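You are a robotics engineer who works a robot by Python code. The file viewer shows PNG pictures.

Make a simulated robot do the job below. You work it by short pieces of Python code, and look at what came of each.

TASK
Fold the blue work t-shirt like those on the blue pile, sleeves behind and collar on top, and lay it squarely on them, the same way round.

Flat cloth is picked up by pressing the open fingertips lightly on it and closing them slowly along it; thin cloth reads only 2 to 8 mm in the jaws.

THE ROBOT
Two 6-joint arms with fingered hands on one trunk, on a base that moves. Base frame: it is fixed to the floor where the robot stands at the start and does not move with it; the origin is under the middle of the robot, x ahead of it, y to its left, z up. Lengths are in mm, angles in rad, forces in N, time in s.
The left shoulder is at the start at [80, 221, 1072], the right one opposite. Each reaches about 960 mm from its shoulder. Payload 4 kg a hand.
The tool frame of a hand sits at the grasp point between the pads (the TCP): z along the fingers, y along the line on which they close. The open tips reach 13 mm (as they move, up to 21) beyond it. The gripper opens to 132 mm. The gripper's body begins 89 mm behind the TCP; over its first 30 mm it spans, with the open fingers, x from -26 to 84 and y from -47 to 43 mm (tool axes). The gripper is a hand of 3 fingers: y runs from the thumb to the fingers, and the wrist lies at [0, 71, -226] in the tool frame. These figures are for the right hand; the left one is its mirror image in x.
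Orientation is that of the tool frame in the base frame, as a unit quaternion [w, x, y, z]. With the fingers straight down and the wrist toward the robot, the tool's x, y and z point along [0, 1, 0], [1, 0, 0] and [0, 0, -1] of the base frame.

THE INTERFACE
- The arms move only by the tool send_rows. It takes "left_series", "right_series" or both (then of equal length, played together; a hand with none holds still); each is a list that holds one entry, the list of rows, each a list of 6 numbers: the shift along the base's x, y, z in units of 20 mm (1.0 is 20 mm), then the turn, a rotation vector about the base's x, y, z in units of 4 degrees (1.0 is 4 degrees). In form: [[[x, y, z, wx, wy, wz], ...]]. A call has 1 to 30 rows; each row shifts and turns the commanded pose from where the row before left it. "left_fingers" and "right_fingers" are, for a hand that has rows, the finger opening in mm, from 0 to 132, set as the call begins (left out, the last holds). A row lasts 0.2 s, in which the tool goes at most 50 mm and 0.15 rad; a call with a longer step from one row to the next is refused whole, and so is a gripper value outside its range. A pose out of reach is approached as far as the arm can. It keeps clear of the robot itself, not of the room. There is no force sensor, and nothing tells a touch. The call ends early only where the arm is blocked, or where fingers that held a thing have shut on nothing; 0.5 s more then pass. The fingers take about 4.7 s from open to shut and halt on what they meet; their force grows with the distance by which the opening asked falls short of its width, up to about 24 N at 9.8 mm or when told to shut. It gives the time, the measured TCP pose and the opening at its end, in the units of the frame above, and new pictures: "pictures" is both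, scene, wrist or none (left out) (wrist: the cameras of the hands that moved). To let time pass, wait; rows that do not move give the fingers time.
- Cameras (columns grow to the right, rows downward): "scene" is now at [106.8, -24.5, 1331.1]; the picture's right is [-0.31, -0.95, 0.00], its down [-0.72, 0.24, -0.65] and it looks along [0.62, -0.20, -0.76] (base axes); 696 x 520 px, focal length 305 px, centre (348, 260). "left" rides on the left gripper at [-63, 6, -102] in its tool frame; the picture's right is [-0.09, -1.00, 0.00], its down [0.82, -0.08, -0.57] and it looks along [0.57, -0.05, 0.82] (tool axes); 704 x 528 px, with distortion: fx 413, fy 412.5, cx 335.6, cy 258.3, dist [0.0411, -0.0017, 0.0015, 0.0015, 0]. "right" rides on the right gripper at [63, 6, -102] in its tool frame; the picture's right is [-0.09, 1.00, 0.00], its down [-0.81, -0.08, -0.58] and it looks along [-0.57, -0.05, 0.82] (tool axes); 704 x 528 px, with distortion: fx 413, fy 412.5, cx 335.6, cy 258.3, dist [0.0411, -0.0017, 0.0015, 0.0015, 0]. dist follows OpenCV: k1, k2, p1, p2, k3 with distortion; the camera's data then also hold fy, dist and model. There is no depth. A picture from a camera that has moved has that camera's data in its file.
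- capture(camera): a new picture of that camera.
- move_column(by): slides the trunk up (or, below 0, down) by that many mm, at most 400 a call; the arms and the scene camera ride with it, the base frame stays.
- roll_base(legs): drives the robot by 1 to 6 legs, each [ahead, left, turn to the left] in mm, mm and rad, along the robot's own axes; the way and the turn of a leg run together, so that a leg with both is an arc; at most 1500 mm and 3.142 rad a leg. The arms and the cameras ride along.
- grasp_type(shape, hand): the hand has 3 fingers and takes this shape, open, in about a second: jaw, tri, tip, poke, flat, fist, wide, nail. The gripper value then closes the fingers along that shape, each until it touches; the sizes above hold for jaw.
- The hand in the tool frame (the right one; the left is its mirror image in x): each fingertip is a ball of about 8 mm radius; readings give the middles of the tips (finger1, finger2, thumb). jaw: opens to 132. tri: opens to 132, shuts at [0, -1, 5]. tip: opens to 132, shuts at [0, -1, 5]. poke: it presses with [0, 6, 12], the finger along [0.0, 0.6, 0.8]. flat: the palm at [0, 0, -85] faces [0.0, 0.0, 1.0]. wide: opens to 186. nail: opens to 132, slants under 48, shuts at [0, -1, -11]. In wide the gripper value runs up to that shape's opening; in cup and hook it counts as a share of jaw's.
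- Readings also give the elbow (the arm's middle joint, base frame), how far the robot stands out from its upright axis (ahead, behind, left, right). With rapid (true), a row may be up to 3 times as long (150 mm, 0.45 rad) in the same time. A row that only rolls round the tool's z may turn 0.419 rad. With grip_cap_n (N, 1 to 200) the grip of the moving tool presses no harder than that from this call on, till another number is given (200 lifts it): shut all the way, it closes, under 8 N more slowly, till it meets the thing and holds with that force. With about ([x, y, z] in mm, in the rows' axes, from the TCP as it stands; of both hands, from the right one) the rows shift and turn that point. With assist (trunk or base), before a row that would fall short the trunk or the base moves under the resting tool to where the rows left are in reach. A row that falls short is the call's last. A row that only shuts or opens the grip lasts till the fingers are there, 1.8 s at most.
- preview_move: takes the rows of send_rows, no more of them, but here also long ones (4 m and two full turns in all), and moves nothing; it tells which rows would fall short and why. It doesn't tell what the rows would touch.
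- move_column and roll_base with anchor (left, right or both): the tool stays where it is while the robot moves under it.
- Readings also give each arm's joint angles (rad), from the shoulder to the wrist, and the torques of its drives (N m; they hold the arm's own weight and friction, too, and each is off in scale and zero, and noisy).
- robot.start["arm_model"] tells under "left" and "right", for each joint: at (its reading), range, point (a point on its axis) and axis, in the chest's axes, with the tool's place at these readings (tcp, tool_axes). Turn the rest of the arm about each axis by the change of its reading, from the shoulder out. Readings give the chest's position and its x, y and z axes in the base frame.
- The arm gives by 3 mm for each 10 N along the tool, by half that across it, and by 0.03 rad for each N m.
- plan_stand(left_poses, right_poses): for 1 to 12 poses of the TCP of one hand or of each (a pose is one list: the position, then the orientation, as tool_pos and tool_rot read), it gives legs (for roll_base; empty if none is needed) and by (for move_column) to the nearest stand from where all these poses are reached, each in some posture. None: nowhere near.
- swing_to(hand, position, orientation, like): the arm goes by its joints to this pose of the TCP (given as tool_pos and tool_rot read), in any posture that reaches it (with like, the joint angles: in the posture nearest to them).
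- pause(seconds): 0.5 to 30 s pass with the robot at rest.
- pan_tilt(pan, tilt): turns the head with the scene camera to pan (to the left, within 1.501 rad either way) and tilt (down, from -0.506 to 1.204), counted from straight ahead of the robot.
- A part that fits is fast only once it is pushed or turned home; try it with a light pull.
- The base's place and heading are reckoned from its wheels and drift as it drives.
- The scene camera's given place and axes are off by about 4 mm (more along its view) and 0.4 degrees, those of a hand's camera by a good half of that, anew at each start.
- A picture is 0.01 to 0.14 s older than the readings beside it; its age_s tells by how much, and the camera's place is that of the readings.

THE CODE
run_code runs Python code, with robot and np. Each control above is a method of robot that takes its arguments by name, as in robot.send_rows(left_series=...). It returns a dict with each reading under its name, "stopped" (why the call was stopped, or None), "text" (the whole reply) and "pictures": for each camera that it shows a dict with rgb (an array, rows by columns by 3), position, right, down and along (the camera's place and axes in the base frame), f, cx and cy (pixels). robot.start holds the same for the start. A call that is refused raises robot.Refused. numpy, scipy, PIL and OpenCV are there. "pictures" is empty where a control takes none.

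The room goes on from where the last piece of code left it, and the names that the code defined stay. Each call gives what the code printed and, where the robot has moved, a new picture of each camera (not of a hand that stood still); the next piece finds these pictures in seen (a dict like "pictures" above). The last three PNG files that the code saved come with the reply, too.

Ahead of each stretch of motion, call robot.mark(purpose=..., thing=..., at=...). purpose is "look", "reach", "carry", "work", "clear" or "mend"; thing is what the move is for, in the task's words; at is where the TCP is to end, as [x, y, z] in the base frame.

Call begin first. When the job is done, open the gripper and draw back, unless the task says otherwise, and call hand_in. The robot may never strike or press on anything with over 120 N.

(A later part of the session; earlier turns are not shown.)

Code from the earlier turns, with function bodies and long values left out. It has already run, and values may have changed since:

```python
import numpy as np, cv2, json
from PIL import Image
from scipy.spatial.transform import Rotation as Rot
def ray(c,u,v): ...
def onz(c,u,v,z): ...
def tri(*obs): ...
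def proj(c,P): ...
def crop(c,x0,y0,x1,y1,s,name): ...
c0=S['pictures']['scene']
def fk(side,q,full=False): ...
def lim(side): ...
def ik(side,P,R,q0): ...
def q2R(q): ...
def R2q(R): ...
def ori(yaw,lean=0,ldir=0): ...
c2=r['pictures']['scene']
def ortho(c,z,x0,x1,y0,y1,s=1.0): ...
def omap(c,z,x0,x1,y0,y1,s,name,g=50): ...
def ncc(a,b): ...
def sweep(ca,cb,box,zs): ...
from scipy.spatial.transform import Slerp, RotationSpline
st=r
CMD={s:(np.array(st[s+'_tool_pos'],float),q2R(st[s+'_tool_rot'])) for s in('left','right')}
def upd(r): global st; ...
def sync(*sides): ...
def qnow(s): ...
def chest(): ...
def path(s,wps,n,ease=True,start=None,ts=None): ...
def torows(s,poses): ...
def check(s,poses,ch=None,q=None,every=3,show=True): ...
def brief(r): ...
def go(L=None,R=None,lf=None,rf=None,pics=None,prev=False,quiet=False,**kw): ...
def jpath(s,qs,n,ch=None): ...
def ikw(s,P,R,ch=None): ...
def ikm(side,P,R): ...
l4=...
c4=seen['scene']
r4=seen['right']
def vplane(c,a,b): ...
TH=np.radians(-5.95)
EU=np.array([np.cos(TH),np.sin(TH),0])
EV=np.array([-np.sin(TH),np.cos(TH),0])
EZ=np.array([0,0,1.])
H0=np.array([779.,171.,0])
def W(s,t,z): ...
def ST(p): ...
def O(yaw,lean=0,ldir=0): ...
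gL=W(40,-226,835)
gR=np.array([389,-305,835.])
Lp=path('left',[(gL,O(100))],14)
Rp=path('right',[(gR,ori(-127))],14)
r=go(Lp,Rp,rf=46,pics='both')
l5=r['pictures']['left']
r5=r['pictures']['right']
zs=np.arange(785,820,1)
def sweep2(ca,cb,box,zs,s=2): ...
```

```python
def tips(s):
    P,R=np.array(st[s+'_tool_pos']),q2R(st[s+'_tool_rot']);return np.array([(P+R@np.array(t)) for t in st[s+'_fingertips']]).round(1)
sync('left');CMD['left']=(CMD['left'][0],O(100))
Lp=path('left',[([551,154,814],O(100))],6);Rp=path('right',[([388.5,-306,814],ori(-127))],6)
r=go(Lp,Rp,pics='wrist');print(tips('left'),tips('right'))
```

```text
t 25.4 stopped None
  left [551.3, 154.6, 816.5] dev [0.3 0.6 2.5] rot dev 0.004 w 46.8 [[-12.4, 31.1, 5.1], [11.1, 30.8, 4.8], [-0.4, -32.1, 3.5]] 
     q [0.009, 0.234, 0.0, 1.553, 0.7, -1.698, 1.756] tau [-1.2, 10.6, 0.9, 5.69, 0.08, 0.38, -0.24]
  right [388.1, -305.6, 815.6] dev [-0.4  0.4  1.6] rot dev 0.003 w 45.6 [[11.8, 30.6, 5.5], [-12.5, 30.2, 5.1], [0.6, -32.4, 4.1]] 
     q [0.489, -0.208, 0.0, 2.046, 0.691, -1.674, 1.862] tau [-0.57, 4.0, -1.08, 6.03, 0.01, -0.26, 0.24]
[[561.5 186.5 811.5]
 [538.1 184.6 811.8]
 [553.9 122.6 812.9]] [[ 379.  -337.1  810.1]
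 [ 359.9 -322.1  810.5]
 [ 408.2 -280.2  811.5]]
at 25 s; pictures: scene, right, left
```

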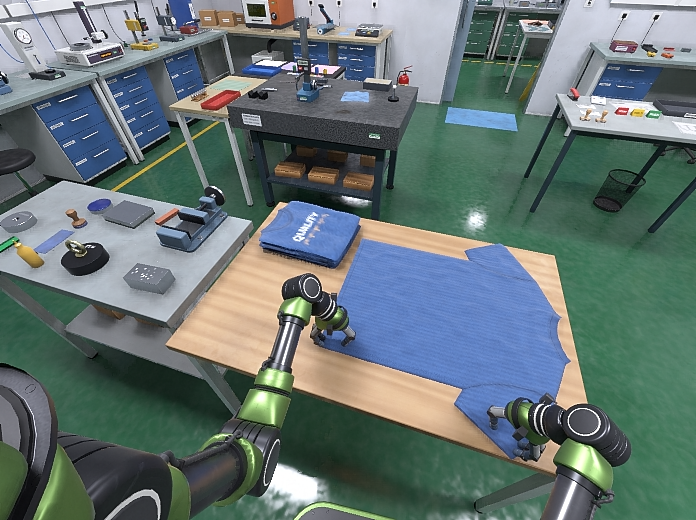

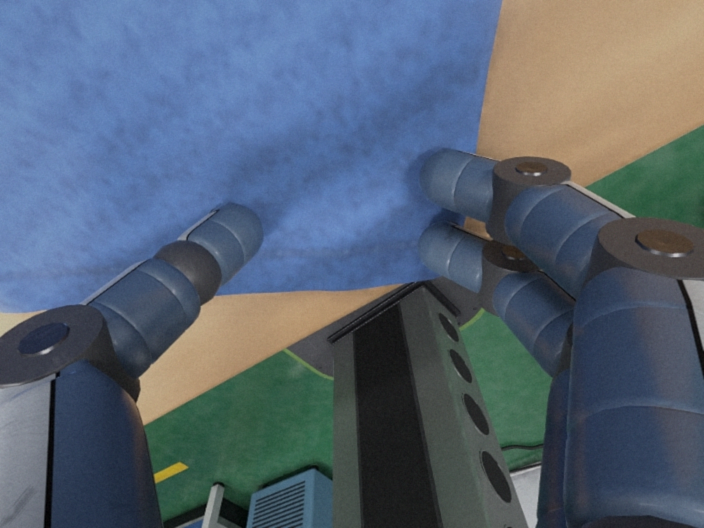

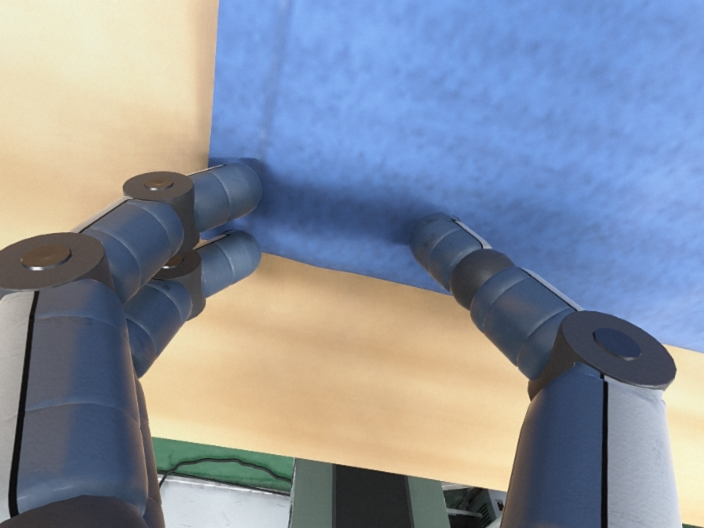

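```python
def pinchpath(s,d,n=8,hold=4,dz=0):
    P,R=CMD[s];y=R[:,1].copy();y[2]=0;y/=np.linalg.norm(y)
    out=[(P-y*d*(i+1)/n+EZ*dz*(i+1)/n,R) for i in range(n)];return out+[out[-1]]*hold
robot.mark(purpose="work",thing="pinch the near hem corner and near sleeve",at=[float(x) for x in pinchpath('right',16)[-1][0]])
r=go(pinchpath('left',18),pinchpath('right',16),lf=0,rf=0,pics='wrist');print(tips('left'),tips('right'))
```

```text
t 28.5 stopped None
  left [553.8, 136.8, 817.4] dev [1.5 0.8 3.4] rot dev 0.004 w 0.0 [[-12.8, 7.6, 5.8], [11.4, 5.3, 5.1], [0.3, -10.4, 4.3]] 
     q [-0.03, 0.241, 0.0, 1.546, 0.695, -1.674, 1.785] tau [-0.86, 10.45, 0.85, 4.58, -0.03, 0.26, -0.17]
  right [397.7, -293.0, 815.5] dev [-0.4  0.2  1.5] rot dev 0.004 w 0.0 [[11.3, 4.6, 4.3], [-11.6, 4.5, 4.5], [0.0, -10.0, 3.7]] 
     q [0.436, -0.199, 0.0, 2.039, 0.681, -1.642, 1.902] tau [-0.55, 4.08, -1.3, 5.47, 0.28, 0.21, 0.13]
[[566.  145.3 811.6]
 [542.1 141.3 812.3]
 [554.2 126.4 813.1]] [[ 403.9 -303.5  811.2]
 [ 385.7 -289.6  811. ]
 [ 403.8 -285.   811.8]]
at 29 s; pictures: scene, right, left
```

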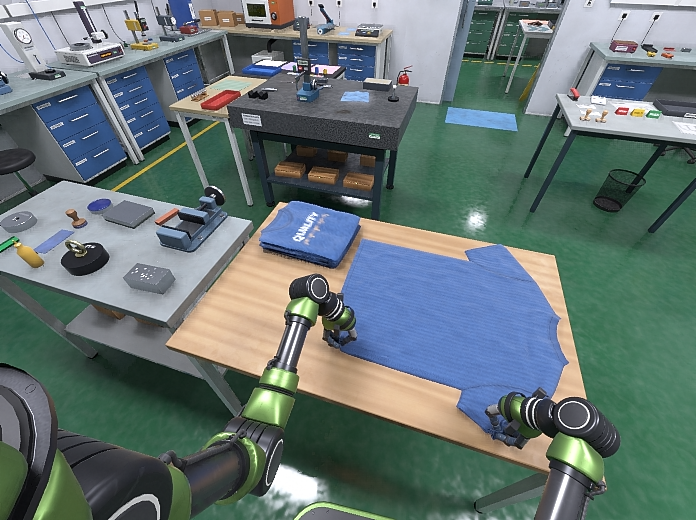

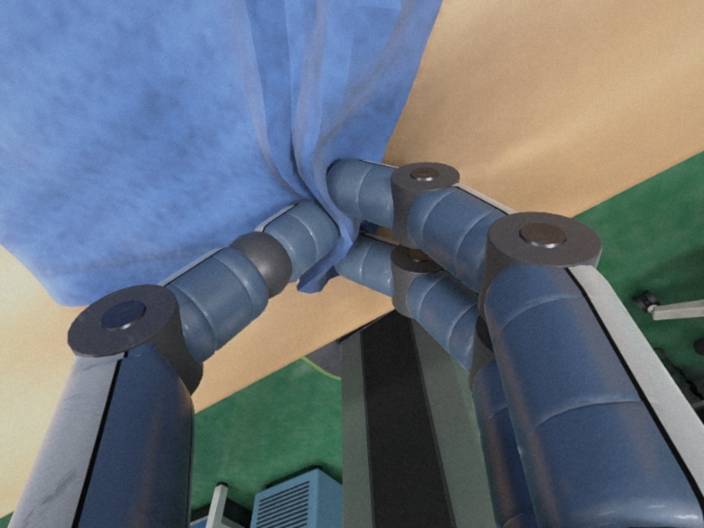

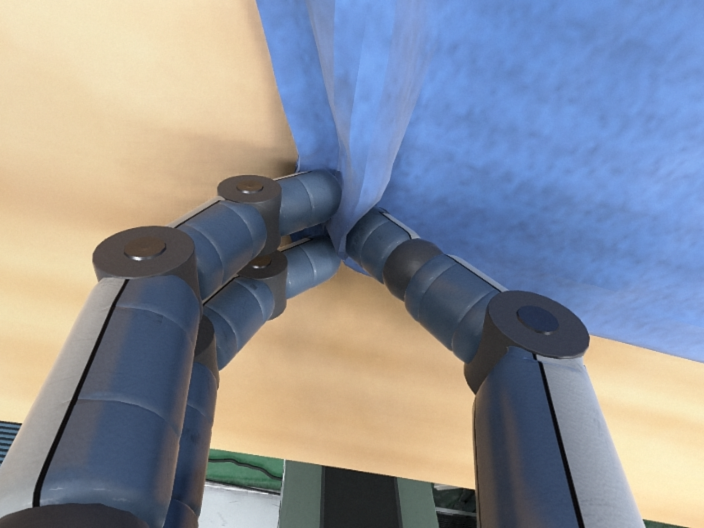

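```python
print(ST(CMD['left'][0]),ST(CMD['right'][0]))
def arc(s,tf,tend,th0,th1,n,k,Rend,s0=None,s1=None,z0=816,z1=826,start=None,tstart=None,ease=True):
    P0,R0=start or CMD[s];a=ST(P0)
    d0=(tstart if tstart is not None else a[1])-tf;d1=-(tend-tf)
    x=np.arange(1,n+1)/n
    if ease:x=np.clip(0.45*x+0.55*(0.5-0.5*np.cos(np.pi*x)),0,1)
    g=Slerp([0,1],Rot.from_matrix([R0,Rend]));out=[]
    for f in x:
        th=np.radians(th0+(th1-th0)*f);w=th/np.pi;d=d0*(1-w)+d1*w
        ss=a[0]+((s1 if s1 is not None else a[0])-a[0])*f
        out.append((W(ss,tf+d*np.cos(th),z0+(z1-z0)*w+k*abs(d)*np.sin(th)),g(f).as_matrix()))
    return out
tL0=ST(CMD['left'][0])[1];tR0=ST(CMD['right'][0])[1]
L1=arc('left',-138,-52,0,80,12,.8,O(110));R1=arc('right',-138,44,0,80,12,.75,O(-135),s1=503)
oL=check('left',L1,every=4);oR=check('right',R1,every=4)
for fw in (150,200,250):
    C,A=chest();ch=(C+EU*fw-EV*31,Rot.from_rotvec([0,0,TH]).as_matrix())
    print('fw',fw)
    L2=arc('left',-138,-52,80,180,12,.8,O(115,20,180),start=L1[-1],tstart=tL0);R2=arc('right',-138,44,80,180,12,.75,O(-135,25,180),start=R1[-1],tstart=tR0)
    check('left',L2,ch,oL[-1][0],every=6);check('right',R2,ch,oR[-1][0],every=6)
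```

```text
[  58.3 -221.9  814. ] [ 501.2 -330.7  814. ]
l 0 [552. 136. 821.] [-0.03  0.24  1.55  0.7  -1.67  1.8 ] err 0.0 elb [ 205.  217. 1007.] wr [ 547.  206. 1046.]
l 4 [564. 135. 853.] [-0.03  0.27  1.6   0.69 -1.7   1.9 ] err 0.0 elb [ 217.  216. 1012.] wr [ 554.  205. 1078.]
l 8 [600. 131. 881.] [-0.04  0.37  1.54  0.68 -1.68  1.98] err 0.0 elb [ 250.  214. 1027.] wr [ 585.  200. 1106.]
l 11 [621. 129. 887.] [-0.04  0.43  1.48  0.67 -1.65  2.  ] err 0.0 elb [ 269.  212. 1037.] wr [ 604.  197. 1113.]
r 0 [ 399. -293.  826.] [ 0.43 -0.19  2.06  0.68 -1.66  1.93] err 0.0 elb [  49. -207.  987.] wr [ 356. -349. 1051.]
r 4 [ 428. -297.  892.] [ 0.4  -0.08  2.15  0.66 -1.76  2.14] err 0.0 elb [  87. -224.  986.] wr [ 380. -349. 1118.]
r 8 [ 509. -306.  947.] [ 0.34  0.17  2.03  0.61 -1.78  2.34] err 0.0 elb [ 176. -255. 1000.] wr [ 456. -353. 1173.]
r 11 [ 557. -312.  959.] [ 0.31  0.29  1.9   0.58 -1.74  2.39] err 0.0 elb [ 217. -265. 1015.] wr [ 502. -356. 1185.]
fw 150
l 0 [628. 128. 888.] [ 0.19  0.02  2.03  0.72 -1.85  2.02] err 0.0 elb [295. 169. 989.] wr [ 614.  196. 1114.]
l 6 [702. 120. 867.] [ 0.14  0.3   1.61  0.66 -1.84  2.11] err 0.0 elb [ 394.  170. 1015.] wr [ 729.  182. 1094.]
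l 11 [721. 118. 826.] [ 0.13  0.41  1.31  0.63 -1.77  2.11] err 0.0 elb [ 433.  169. 1035.] wr [ 777.  177. 1048.]
r 0 [ 572. -313.  961.] [ 0.15  0.03  2.26  0.56 -1.81  2.48] err 0.0 elb [ 250. -287.  989.] wr [ 522. -358. 1187.]
r 6 [ 732. -330.  911.] [ 0.09  0.5   1.44  0.5  -1.7   2.46] err 0.0 elb [ 412. -316. 1052.] wr [ 738. -381. 1142.]
r 11 [ 771. -334.  826.] [ 0.08  0.76  0.73  0.48 -1.45  2.33] err 0.0 elb [ 483. -327. 1118.] wr [ 815. -389. 1052.]
fw 200
l 0 [628. 128. 888.] [ 0.22 -0.1   2.17  0.73 -1.88  2.01] err 0.0 elb [297. 160. 986.] wr [ 614.  196. 1114.]
l 6 [702. 120. 867.] [ 0.16  0.17  1.79  0.68 -1.89  2.13] err 0.0 elb [ 398.  165. 1000.] wr [ 729.  182. 1094.]
l 11 [721. 118. 826.] [ 0.14  0.27  1.51  0.64 -1.83  2.14] err 0.0 elb [ 435.  165. 1012.] wr [ 777.  177. 1048.]
r 0 [ 572. -313.  961.] [ 0.18 -0.09  2.4   0.58 -1.83  2.47] err 0.0 elb [ 254. -280.  986.] wr [ 522. -358. 1187.]
r 6 [ 732. -330.  911.] [ 0.1   0.37  1.65  0.51 -1.77  2.49] err 0.0 elb [ 420. -315. 1027.] wr [ 738. -381. 1142.]
r 11 [ 771. -334.  826.] [ 0.09  0.56  1.09  0.48 -1.59  2.4 ] err 0.0 elb [ 478. -323. 1064.] wr [ 815. -389. 1052.]
fw 250
l 0 [628. 128. 888.] [ 0.26 -0.24  2.29  0.73 -1.89  1.97] err 0.0 elb [297. 147. 989.] wr [ 614.  196. 1114.]
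l 6 [702. 120. 867.] [ 0.18  0.04  1.94  0.69 -1.92  2.13] err 0.0 elb [402. 158. 990.] wr [ 729.  182. 1094.]
l 11 [721. 118. 826.] [ 0.16  0.14  1.69  0.65 -1.88  2.15] err 0.0 elb [437. 159. 997.] wr [ 777.  177. 1048.]
r 0 [ 572. -313.  961.] [ 0.22 -0.23  2.53  0.59 -1.84  2.44] err 0.0 elb [ 255. -269.  989.] wr [ 522. -358. 1187.]
r 6 [ 732. -330.  911.] [ 0.11  0.25  1.83  0.52 -1.83  2.51] err 0.0 elb [ 428. -312. 1009.] wr [ 738. -381. 1142.]
r 11 [ 771. -334.  826.] [ 0.1   0.4   1.34  0.48 -1.67  2.43] err 0.0 elb [ 478. -321. 1032.] wr [ 815. -389. 1052.]
at 29 s; pictures: none, as the robot has not moved
```

```python
robot.mark(purpose="work",thing="fold the near side and sleeve of the blue t-shirt over its back",at=[float(x) for x in R1[-1][0]])
r=go(L1,R1,pics='both');c5=r['pictures']['scene']
crop(c5,280,220,620,480,4,'a.png')
```

```text
t 31.8 stopped None
  left [621.1, 129.0, 887.2] dev [ 0.1  0.2 -0.1] rot dev 0.008 w 0.0 [[-12.4, 4.6, 4.6], [12.2, 3.6, 5.2], [0.1, -7.8, 2.5]] 
     q [-0.045, 0.422, 0.0, 1.492, 0.661, -1.66, 2.009] tau [-0.41, 16.69, 0.87, 8.08, 0.5, 0.37, -0.17]
  right [556.5, -310.7, 959.7] dev [-0.6  0.9  0.4] rot dev 0.002 w 0.0 [[12.5, 4.3, 4.6], [-11.2, 3.9, 3.6], [0.1, -8.7, 3.5]] 
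     q [0.311, 0.284, 0.0, 1.925, 0.578, -1.742, 2.388] tau [-0.92, 14.75, -1.08, 6.95, 0.3, 0.4, 0.12]
at 32 s; pictures: scene, right, left, a.png
```

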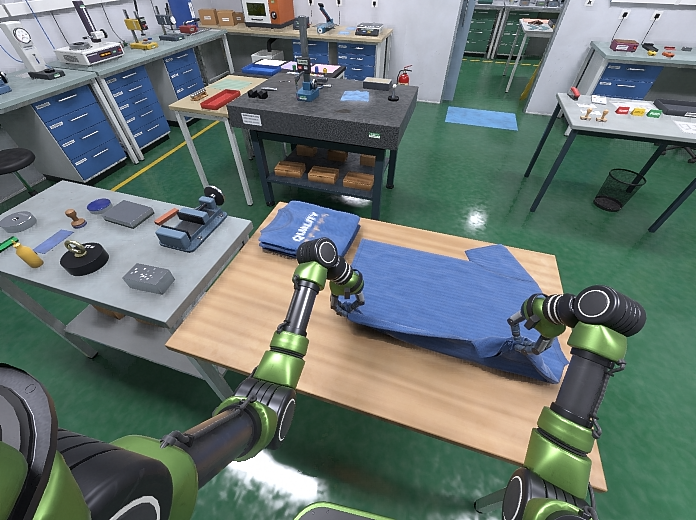

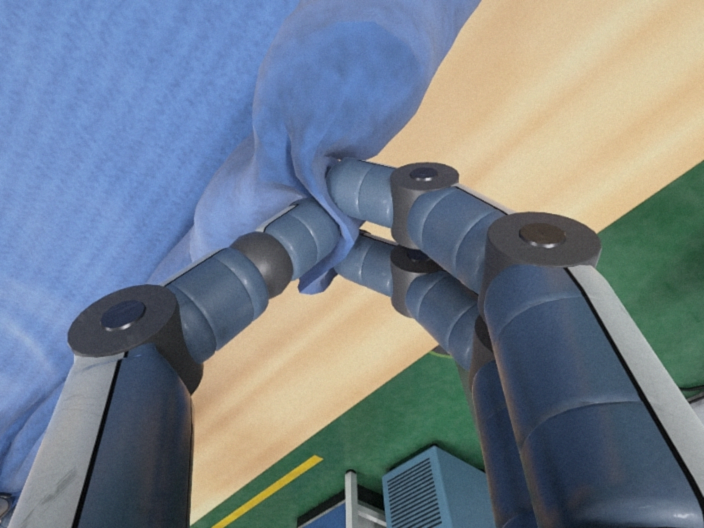

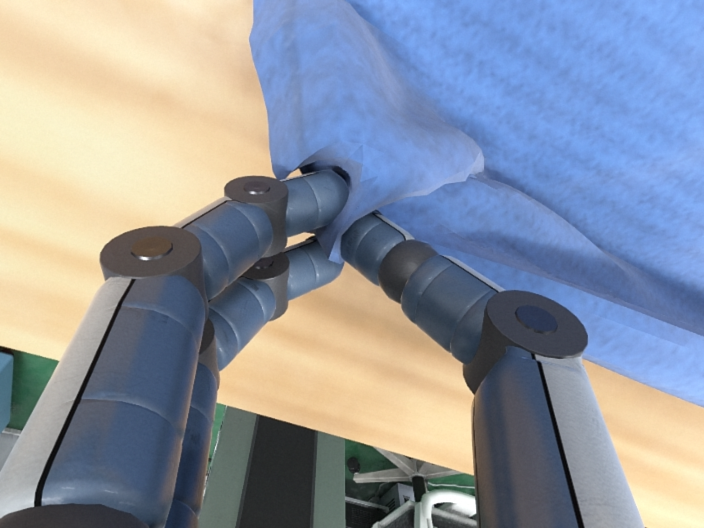

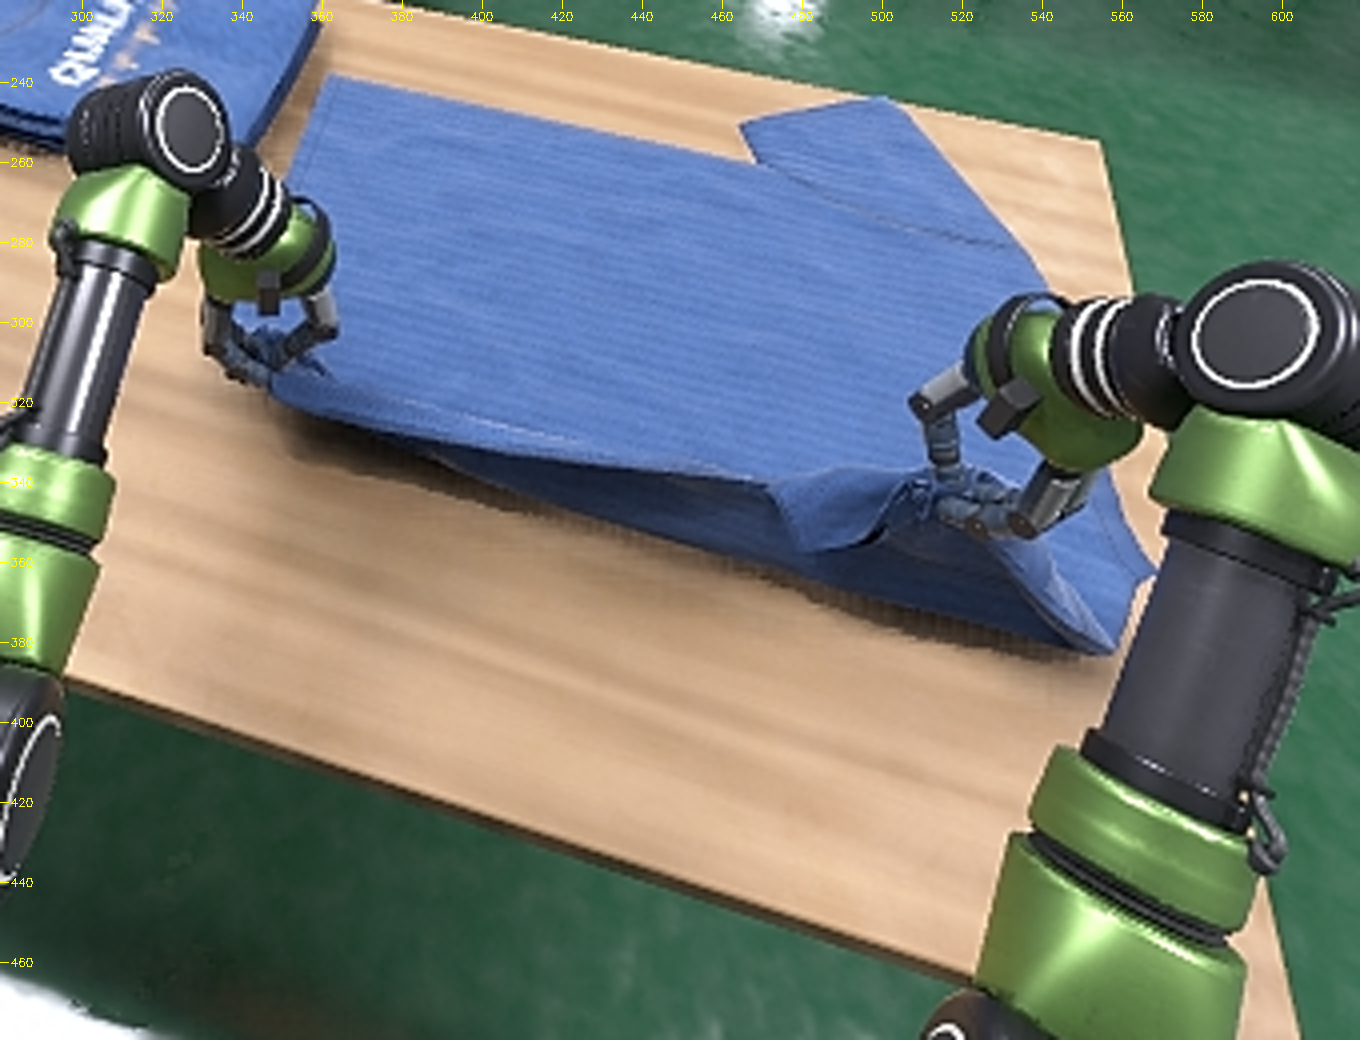

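```python
def leg_to(x,y,h):
    x0,y0,h0=st['robot x, y, heading'];dh=h-h0;a=h0+dh/2
    k=1 if abs(dh)<1e-4 else (dh/2)/np.sin(dh/2)
    dx,dy=x-x0,y-y0
    return [float(k*(dx*np.cos(a)+dy*np.sin(a))),float(k*(-dx*np.sin(a)+dy*np.cos(a))),float(dh)]
b=EU*200-EV*31
lg=leg_to(b[0],b[1],TH);print(lg)
r=upd(robot.roll_base(legs=[lg],anchor='both'));brief(r);print(r['robot x, y, heading'],r['chest position'],r['stands out'])
```

```text
[197.13193148071142, -37.71731937342695, -0.09884709049366261]
t 37.1 stopped None
  left [627.1, 129.2, 886.7] dev [ 6.1  0.4 -0.6] rot dev 0.011 w 0.0 [[-12.4, 4.6, 4.6], [12.2, 3.6, 5.2], [0.1, -7.8, 2.5]] 
     q [0.204, -0.127, 0.0, 2.19, 0.721, -1.862, 1.993] tau [-0.66, 7.23, 0.91, 7.54, 0.44, 0.29, -0.13]
  right [560.9, -310.9, 959.2] dev [ 3.8  0.7 -0.1] rot dev 0.003 w 0.0 [[12.5, 4.3, 4.6], [-11.2, 3.9, 3.6], [0.1, -8.7, 3.5]] 
     q [0.215, -0.154, 0.0, 2.452, 0.592, -1.824, 2.438] tau [-1.04, 5.34, -1.12, 5.78, 0.25, 0.48, 0.14]
[201.2, -46.1, -0.102] [201.8, -46.3, 1362.3] [490.0, 290.0, 340.0, 330.0]
at 37 s; pictures: scene, right, left
```

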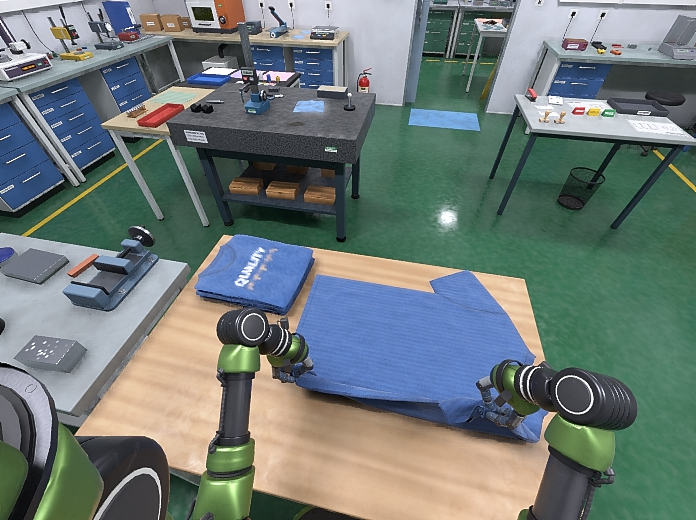

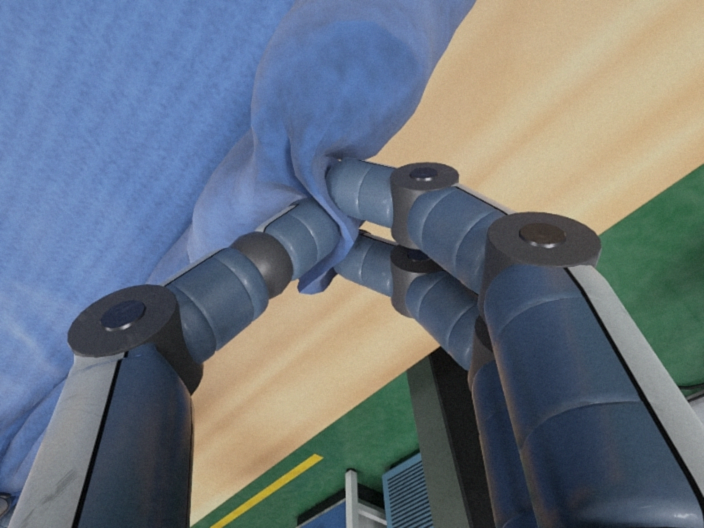

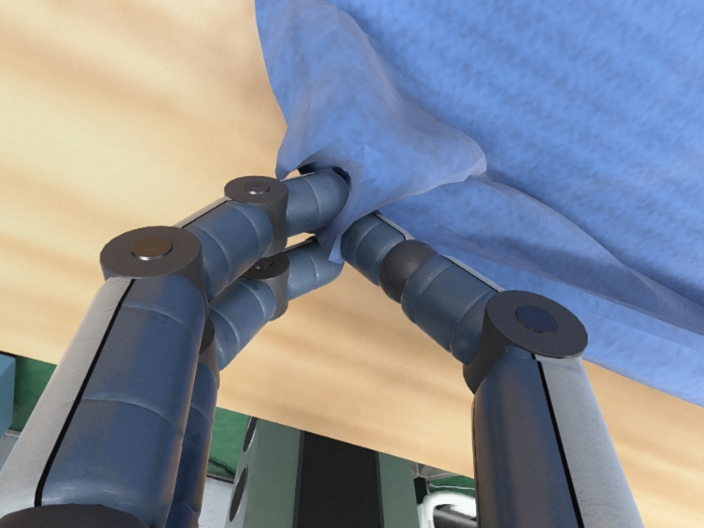

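```python
sync()
def smap(c,z,name,s0=-450,s1=780,t0=-420,t1=420,k=1.1,g=50):
    ss=np.arange(s0,s1,1/k);ts=np.arange(t1,t0,-1/k);T,S_=np.meshgrid(ts,ss,indexing='ij')
    P=H0[None]-S_.reshape(-1,1)*EV+T.reshape(-1,1)*EU+EZ*z
    uv=proj(c,P).astype(np.float32)
    bad=((P-np.array(c['position']))@np.array(c['along']))<=1;uv[bad]=-9
    im=cv2.remap(c['rgb'],uv[:,0].reshape(T.shape),uv[:,1].reshape(T.shape),cv2.INTER_CUBIC).copy()
    for t in range(int(np.ceil(t0/g))*g,t1,g):
        Y=int((t1-t)*k);cv2.putText(im,str(t),(2,Y+4),0,.4,(255,255,0),1)
        for s in range(int(np.ceil(s0/g))*g,s1,g): cv2.circle(im,(int((s-s0)*k),Y),1,(255,0,0),-1)
    for s in range(int(np.ceil(s0/g))*g,s1,g): cv2.putText(im,str(s),(int((s-s0)*k)-12,12),0,.4,(255,255,0),1)
    if name:Image.fromarray(im).save(name)
    return im
c6=seen['scene'];smap(c6,805,'a.png');smap(c4,805,'b.png')
```

```text
at 37 s; pictures: a.png, b.png
```

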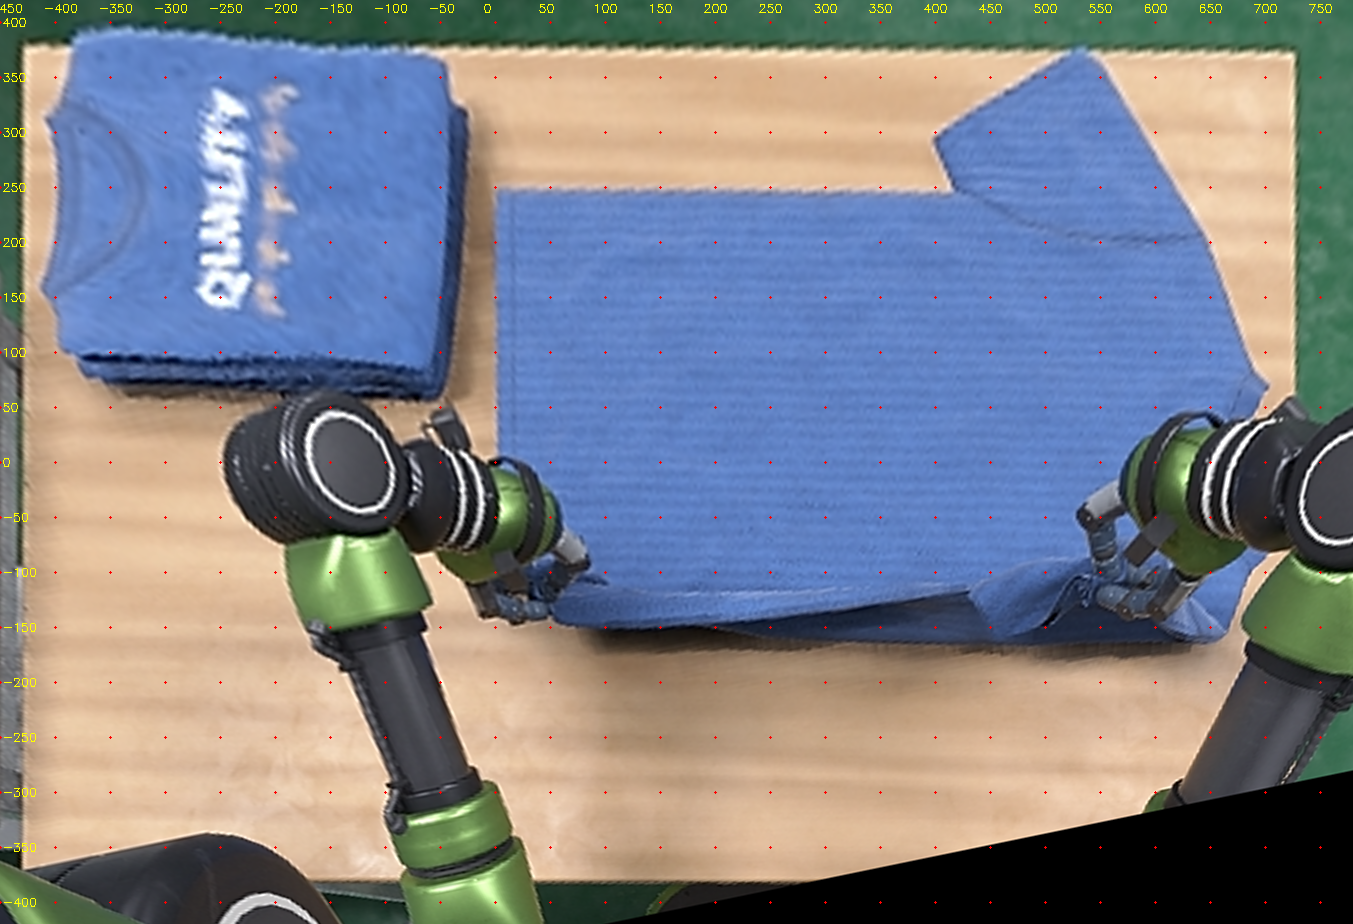

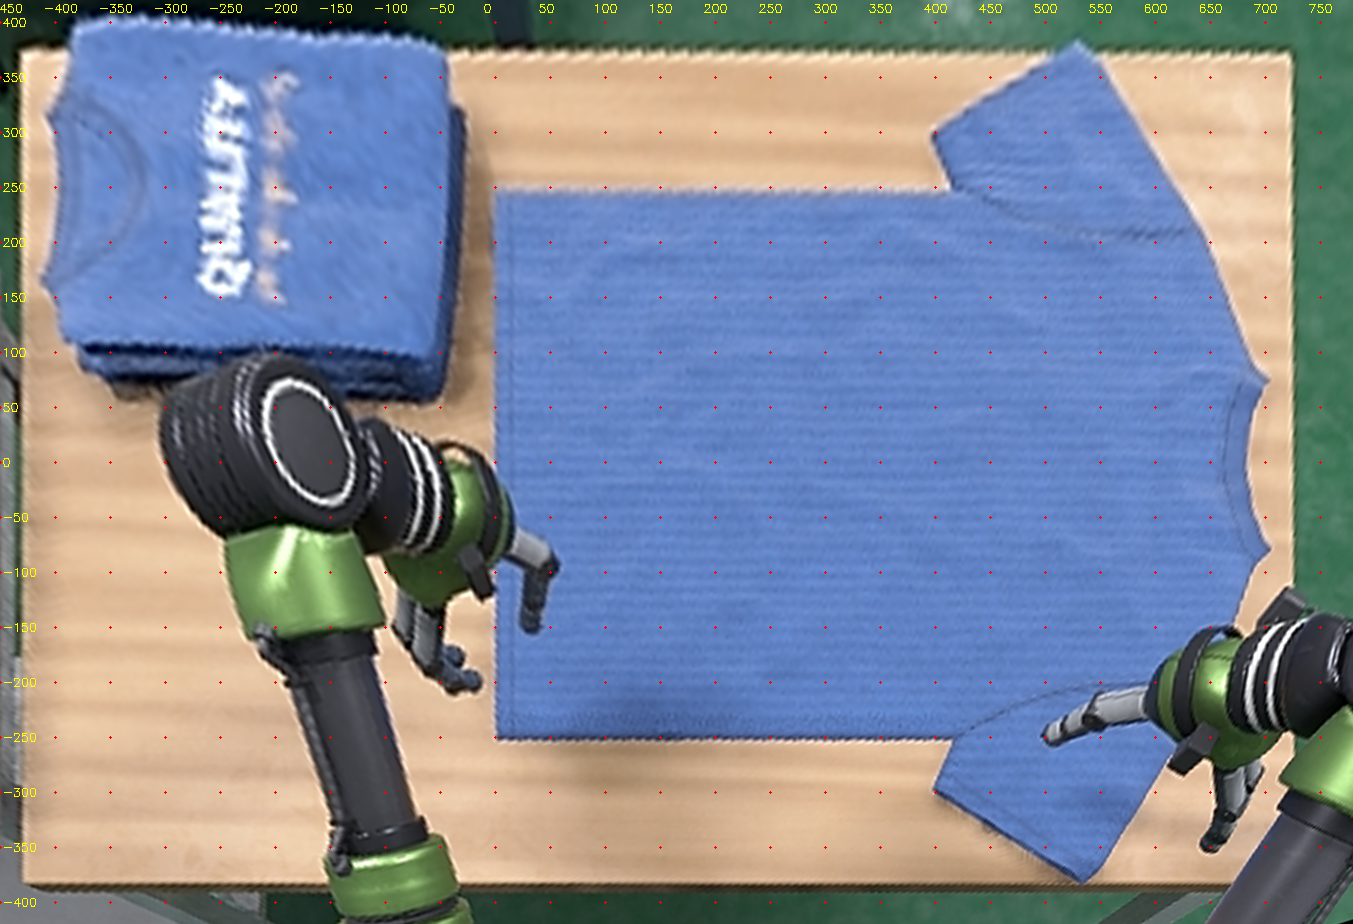

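```python
L2=arc('left',-138,-52,84,180,12,.8,O(112,24,180),tstart=tL0,z1=828,s1=56);R2=arc('right',-138,44,82,180,12,.75,O(-135,26,180),tstart=tR0,z1=828,s1=506)
oL=check('left',L2,show=False);oR=check('right',R2,show=False);print(max(o[1] for o in oL+oR),min(o[0][4] for o in oL+oR))
assert max(o[1] for o in oL+oR)<1
robot.mark(purpose="work",thing="fold the near side and sleeve of the blue t-shirt over its back",at=[float(x) for x in R2[-1][0]])
r=go(L2,R2,pics='both');c7=r['pictures']['scene'];smap(c7,810,'a.png',s0=-100,t0=-250,t1=300,k=1.5);
```

```text
1.7446406728624904e-11 -1.9307667325764852
t 40.1 stopped None
  left [721.6, 120.6, 827.9] dev [ 0.1 -0.1 -0.1] rot dev 0.001 w 0.0 [[-12.4, 4.6, 4.6], [12.2, 3.6, 5.2], [0.1, -7.8, 2.5]] 
     q [0.131, 0.302, 0.0, 1.468, 0.658, -1.901, 2.138] tau [-0.05, 14.55, 0.89, 7.27, 0.44, -0.06, -0.13]
  right [770.2, -336.5, 828.1] dev [-0.1  0.3  0.1] rot dev 0.002 w 0.0 [[11.7, 5.2, 4.4], [-11.2, 3.9, 3.6], [0.1, -8.7, 3.5]] 
     q [0.106, 0.545, 0.0, 1.117, 0.482, -1.623, 2.398] tau [-1.08, 17.59, -1.16, 7.22, 0.13, 0.08, 0.13]
at 40 s; pictures: scene, right, left, a.png
```

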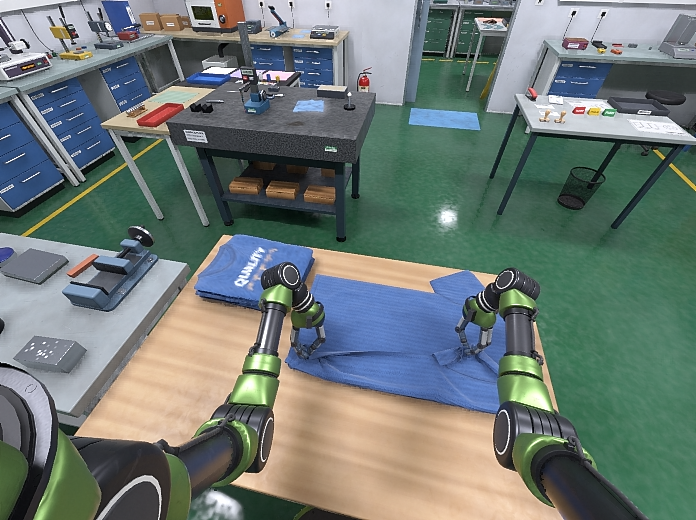

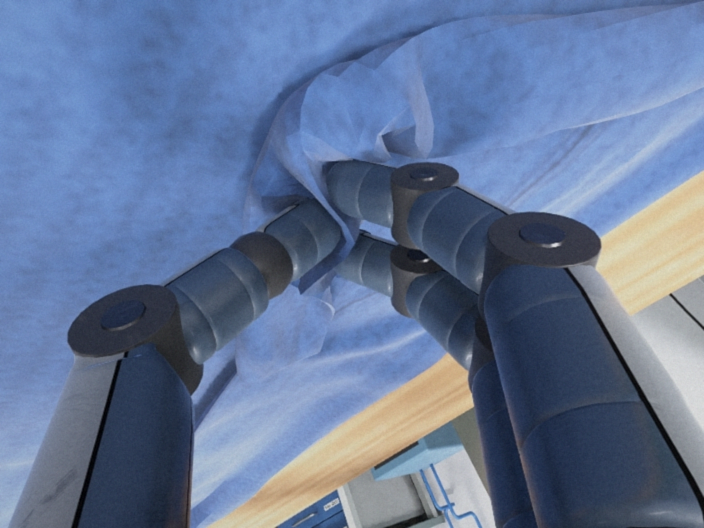

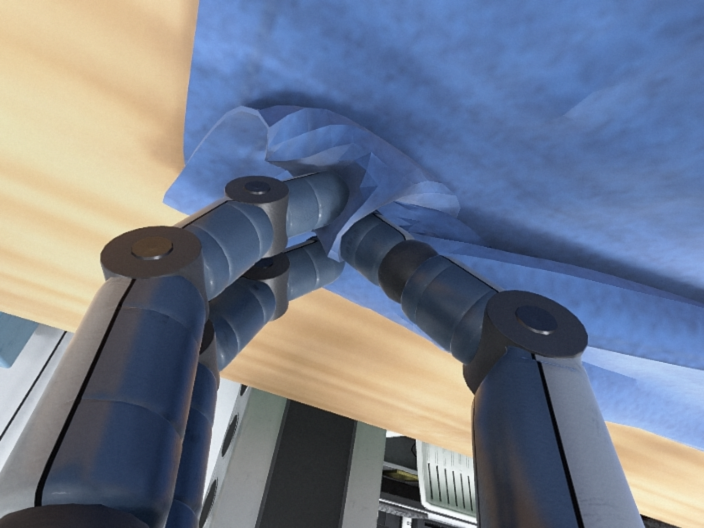

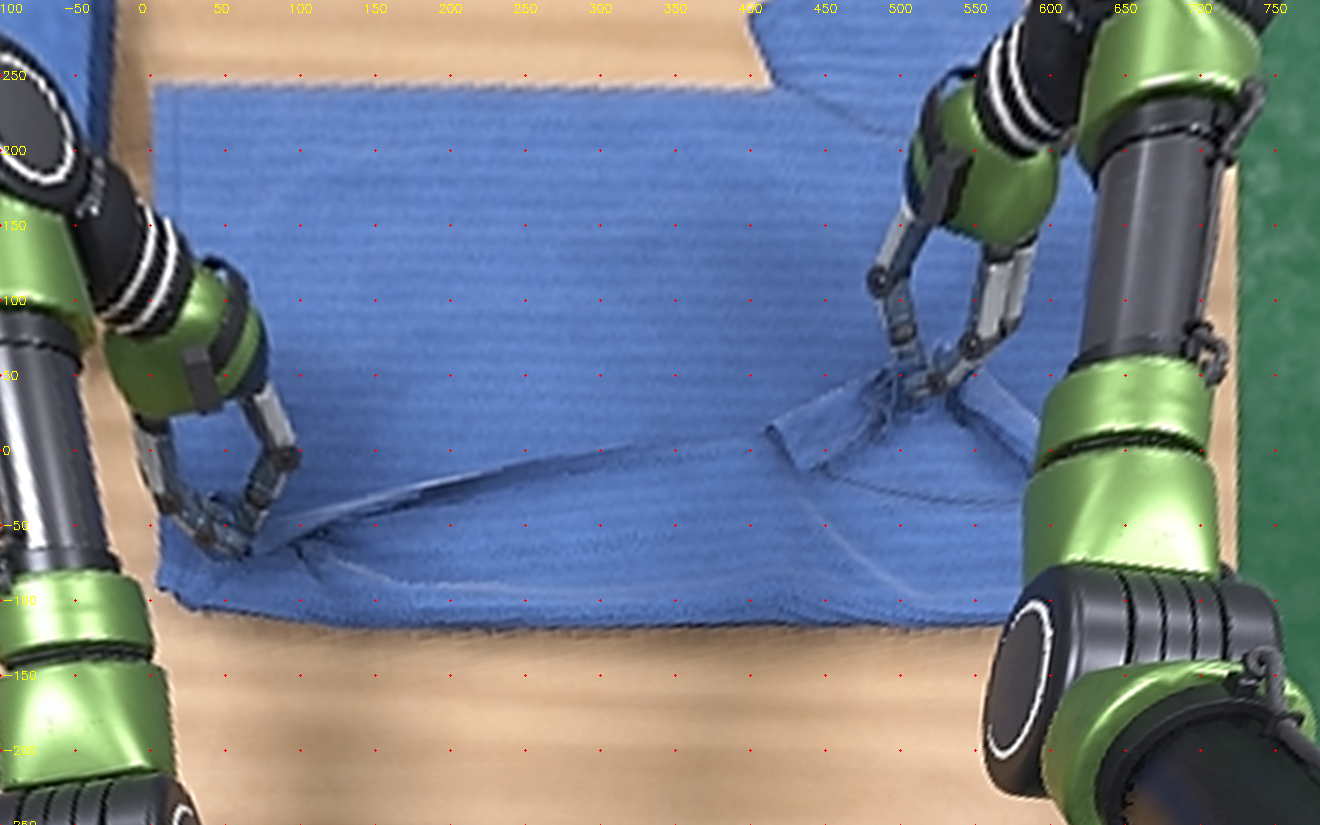

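```python
Lm=path('left',[(W(56,-105,875),O(112,12,180)),(W(56,-165,880),O(112,3,180))],9)
Rm=path('right',[(W(505,-45,925),O(-135,15,180)),(W(503,-172,955),O(-135,3,180))],9)
Lm+=path('left',[(W(55,-132,880),O(115,12,180)),(W(54,-112,868),O(118,18,180))],8,start=Lm[-1])
Rm+=path('right',[(W(504,-95,935),O(-138,15,180)),(W(506,-35,885),O(-140,28,180))],8,start=Rm[-1])
oL=check('left',Lm,show=False);oR=check('right',Rm,show=False);print(max(o[1] for o in oL+oR),min(o[0][4] for o in oL+oR));go(Lm,Rm,prev=True)
assert max(o[1] for o in oL+oR)<1
robot.mark(purpose="mend",thing="lay the near fold of the blue t-shirt at the pile's width",at=[float(x) for x in Rm[-1][0]])
r=go(Lm,Rm,pics='both');c8=r['pictures']['scene'];smap(c8,810,'a.png',s0=-100,t0=-250,t1=300,k=1.5);
```

```text
5.788207318833065e-13 -1.9445713317836504
left_series max step 17.8 0.055
right_series max step 35.1 0.075
every row is in reach
left fingertips at the last pose, as now bent (base frame): [[669.0, 138.0, 861.0], [649.0, 128.0, 867.0], [664.0, 122.0, 864.0]]
right fingertips at the last pose, as now bent (base frame): [[691.0, -341.0, 879.0], [681.0, -321.0, 887.0], [697.0, -324.0, 879.0]]
t 47.4 stopped None
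  left [662.1, 128.8, 867.8] dev [ 0.1 -0.1 -0.2] rot dev 0.004 w 0.0 [[-12.4, 4.6, 4.6], [12.2, 3.6, 5.2], [0.1, -7.8, 2.5]] 
     q [0.157, 0.093, 0.0, 1.887, 0.654, -1.939, 2.253] tau [-0.45, 10.41, 0.87, 8.0, 0.38, 0.17, -0.13]
  right [691.3, -328.4, 885.2] dev [-0.4  0.2  0.2] rot dev 0.002 w 0.0 [[11.7, 5.2, 4.4], [-11.2, 3.9, 3.6], [0.1, -8.7, 3.5]] 
     q [0.112, 0.347, 0.0, 1.593, 0.454, -1.874, 2.595] tau [-0.78, 14.36, -0.81, 6.48, 0.25, 0.1, 0.19]
at 48 s; pictures: scene, right, left, a.png
```

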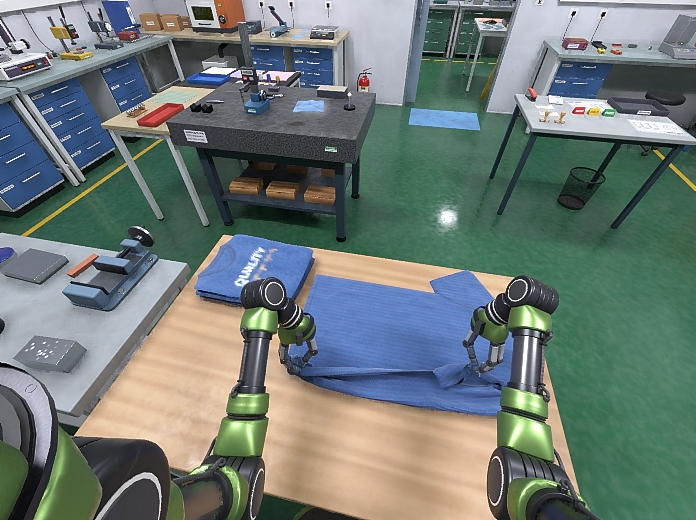

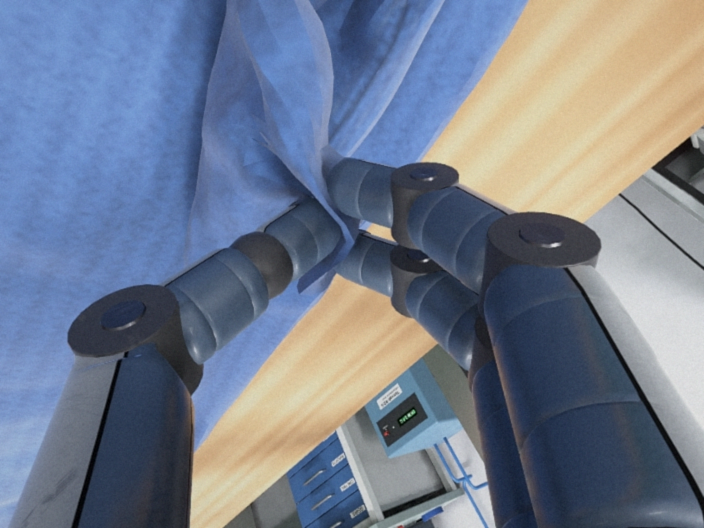

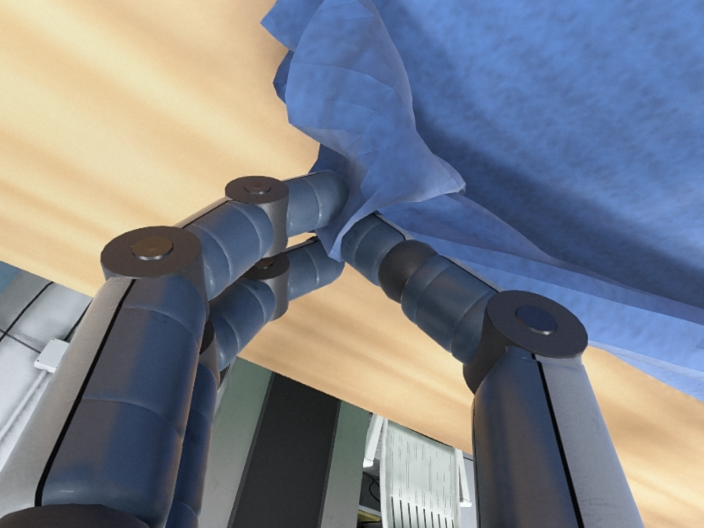

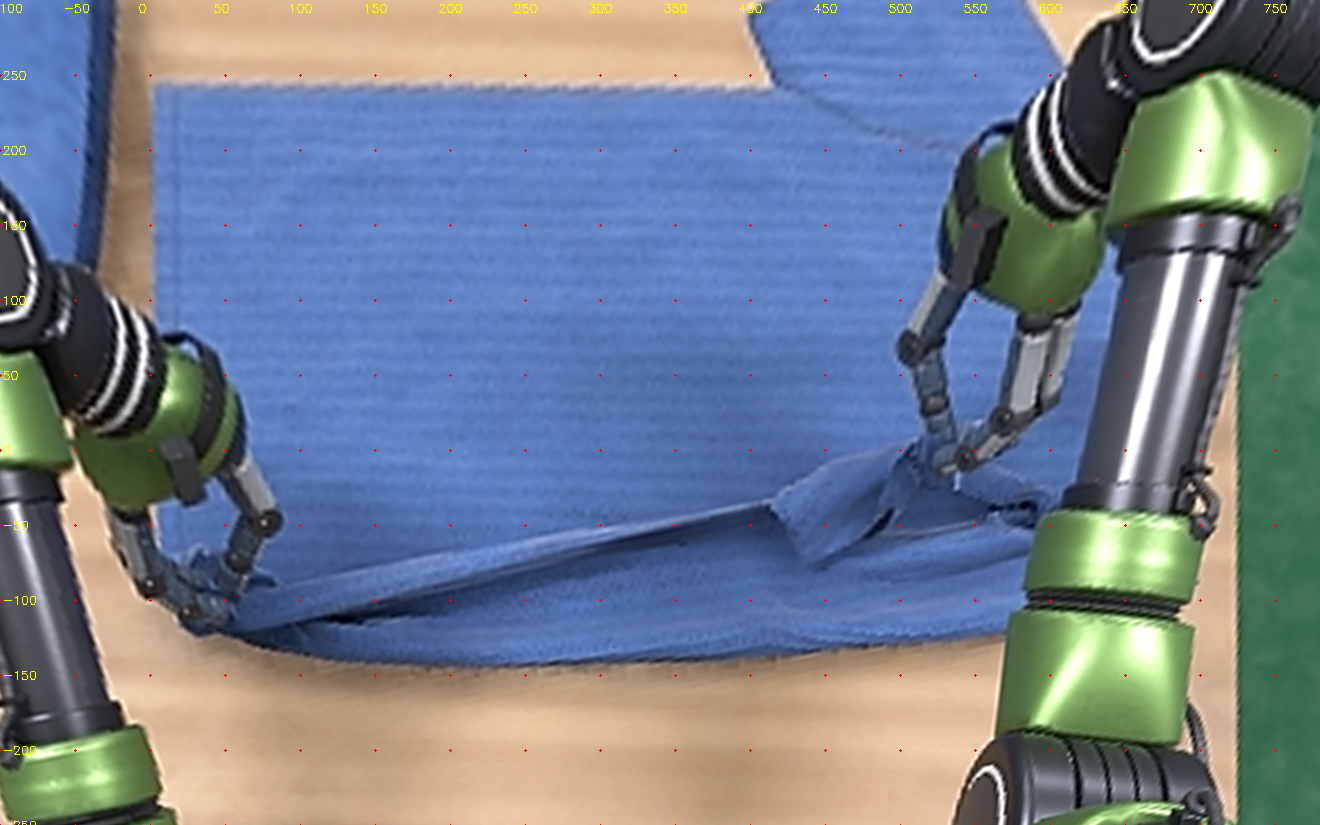

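```python
Lm=path('left',[(W(52,-104,845),O(118,22,180))],5);Rm=path('right',[(W(507,-18,848),O(-140,34,180))],5)
oL=check('left',Lm,show=False);oR=check('right',Rm,show=False);assert max(o[1] for o in oL+oR)<1
robot.mark(purpose="work",thing="lay down the near flap of the blue t-shirt",at=[float(x) for x in Rm[-1][0]])
go(Lm,Rm,quiet=True)
robot.mark(purpose="clear",thing="near flap of the blue t-shirt",at=[float(x) for x in Rm[-1][0]])
r=go([Lm[-1]]*7,[Rm[-1]]*7,lf=40,rf=40,pics='both');c8=r['pictures']['scene'];smap(c8,810,'a.png',s0=-100,t0=-250,t1=300,k=1.5);
```

```text
t 51.4 stopped None
  left [669.8, 130.5, 844.6] dev [-0.4  0.4 -0.4] rot dev 0.007 w 40.3 [[-12.4, 28.5, 5.2], [11.5, 28.5, 4.6], [0.0, -29.4, 3.9]] 
     q [0.152, 0.14, 0.0, 1.751, 0.637, -1.929, 2.244] tau [-0.63, 11.67, 0.82, 7.76, 0.47, 0.03, -0.07]
  right [708.4, -331.2, 848.1] dev [-0.1  0.2  0.1] rot dev 0.005 w 41.4 [[12.1, 28.1, 5.3], [-11.8, 28.2, 5.4], [-0.1, -29.4, 3.8]] 
     q [0.105, 0.435, 0.0, 1.333, 0.433, -1.805, 2.564] tau [-1.18, 16.34, -1.1, 6.99, 0.19, -0.03, 0.15]
at 51 s; pictures: scene, right, left, a.png
```

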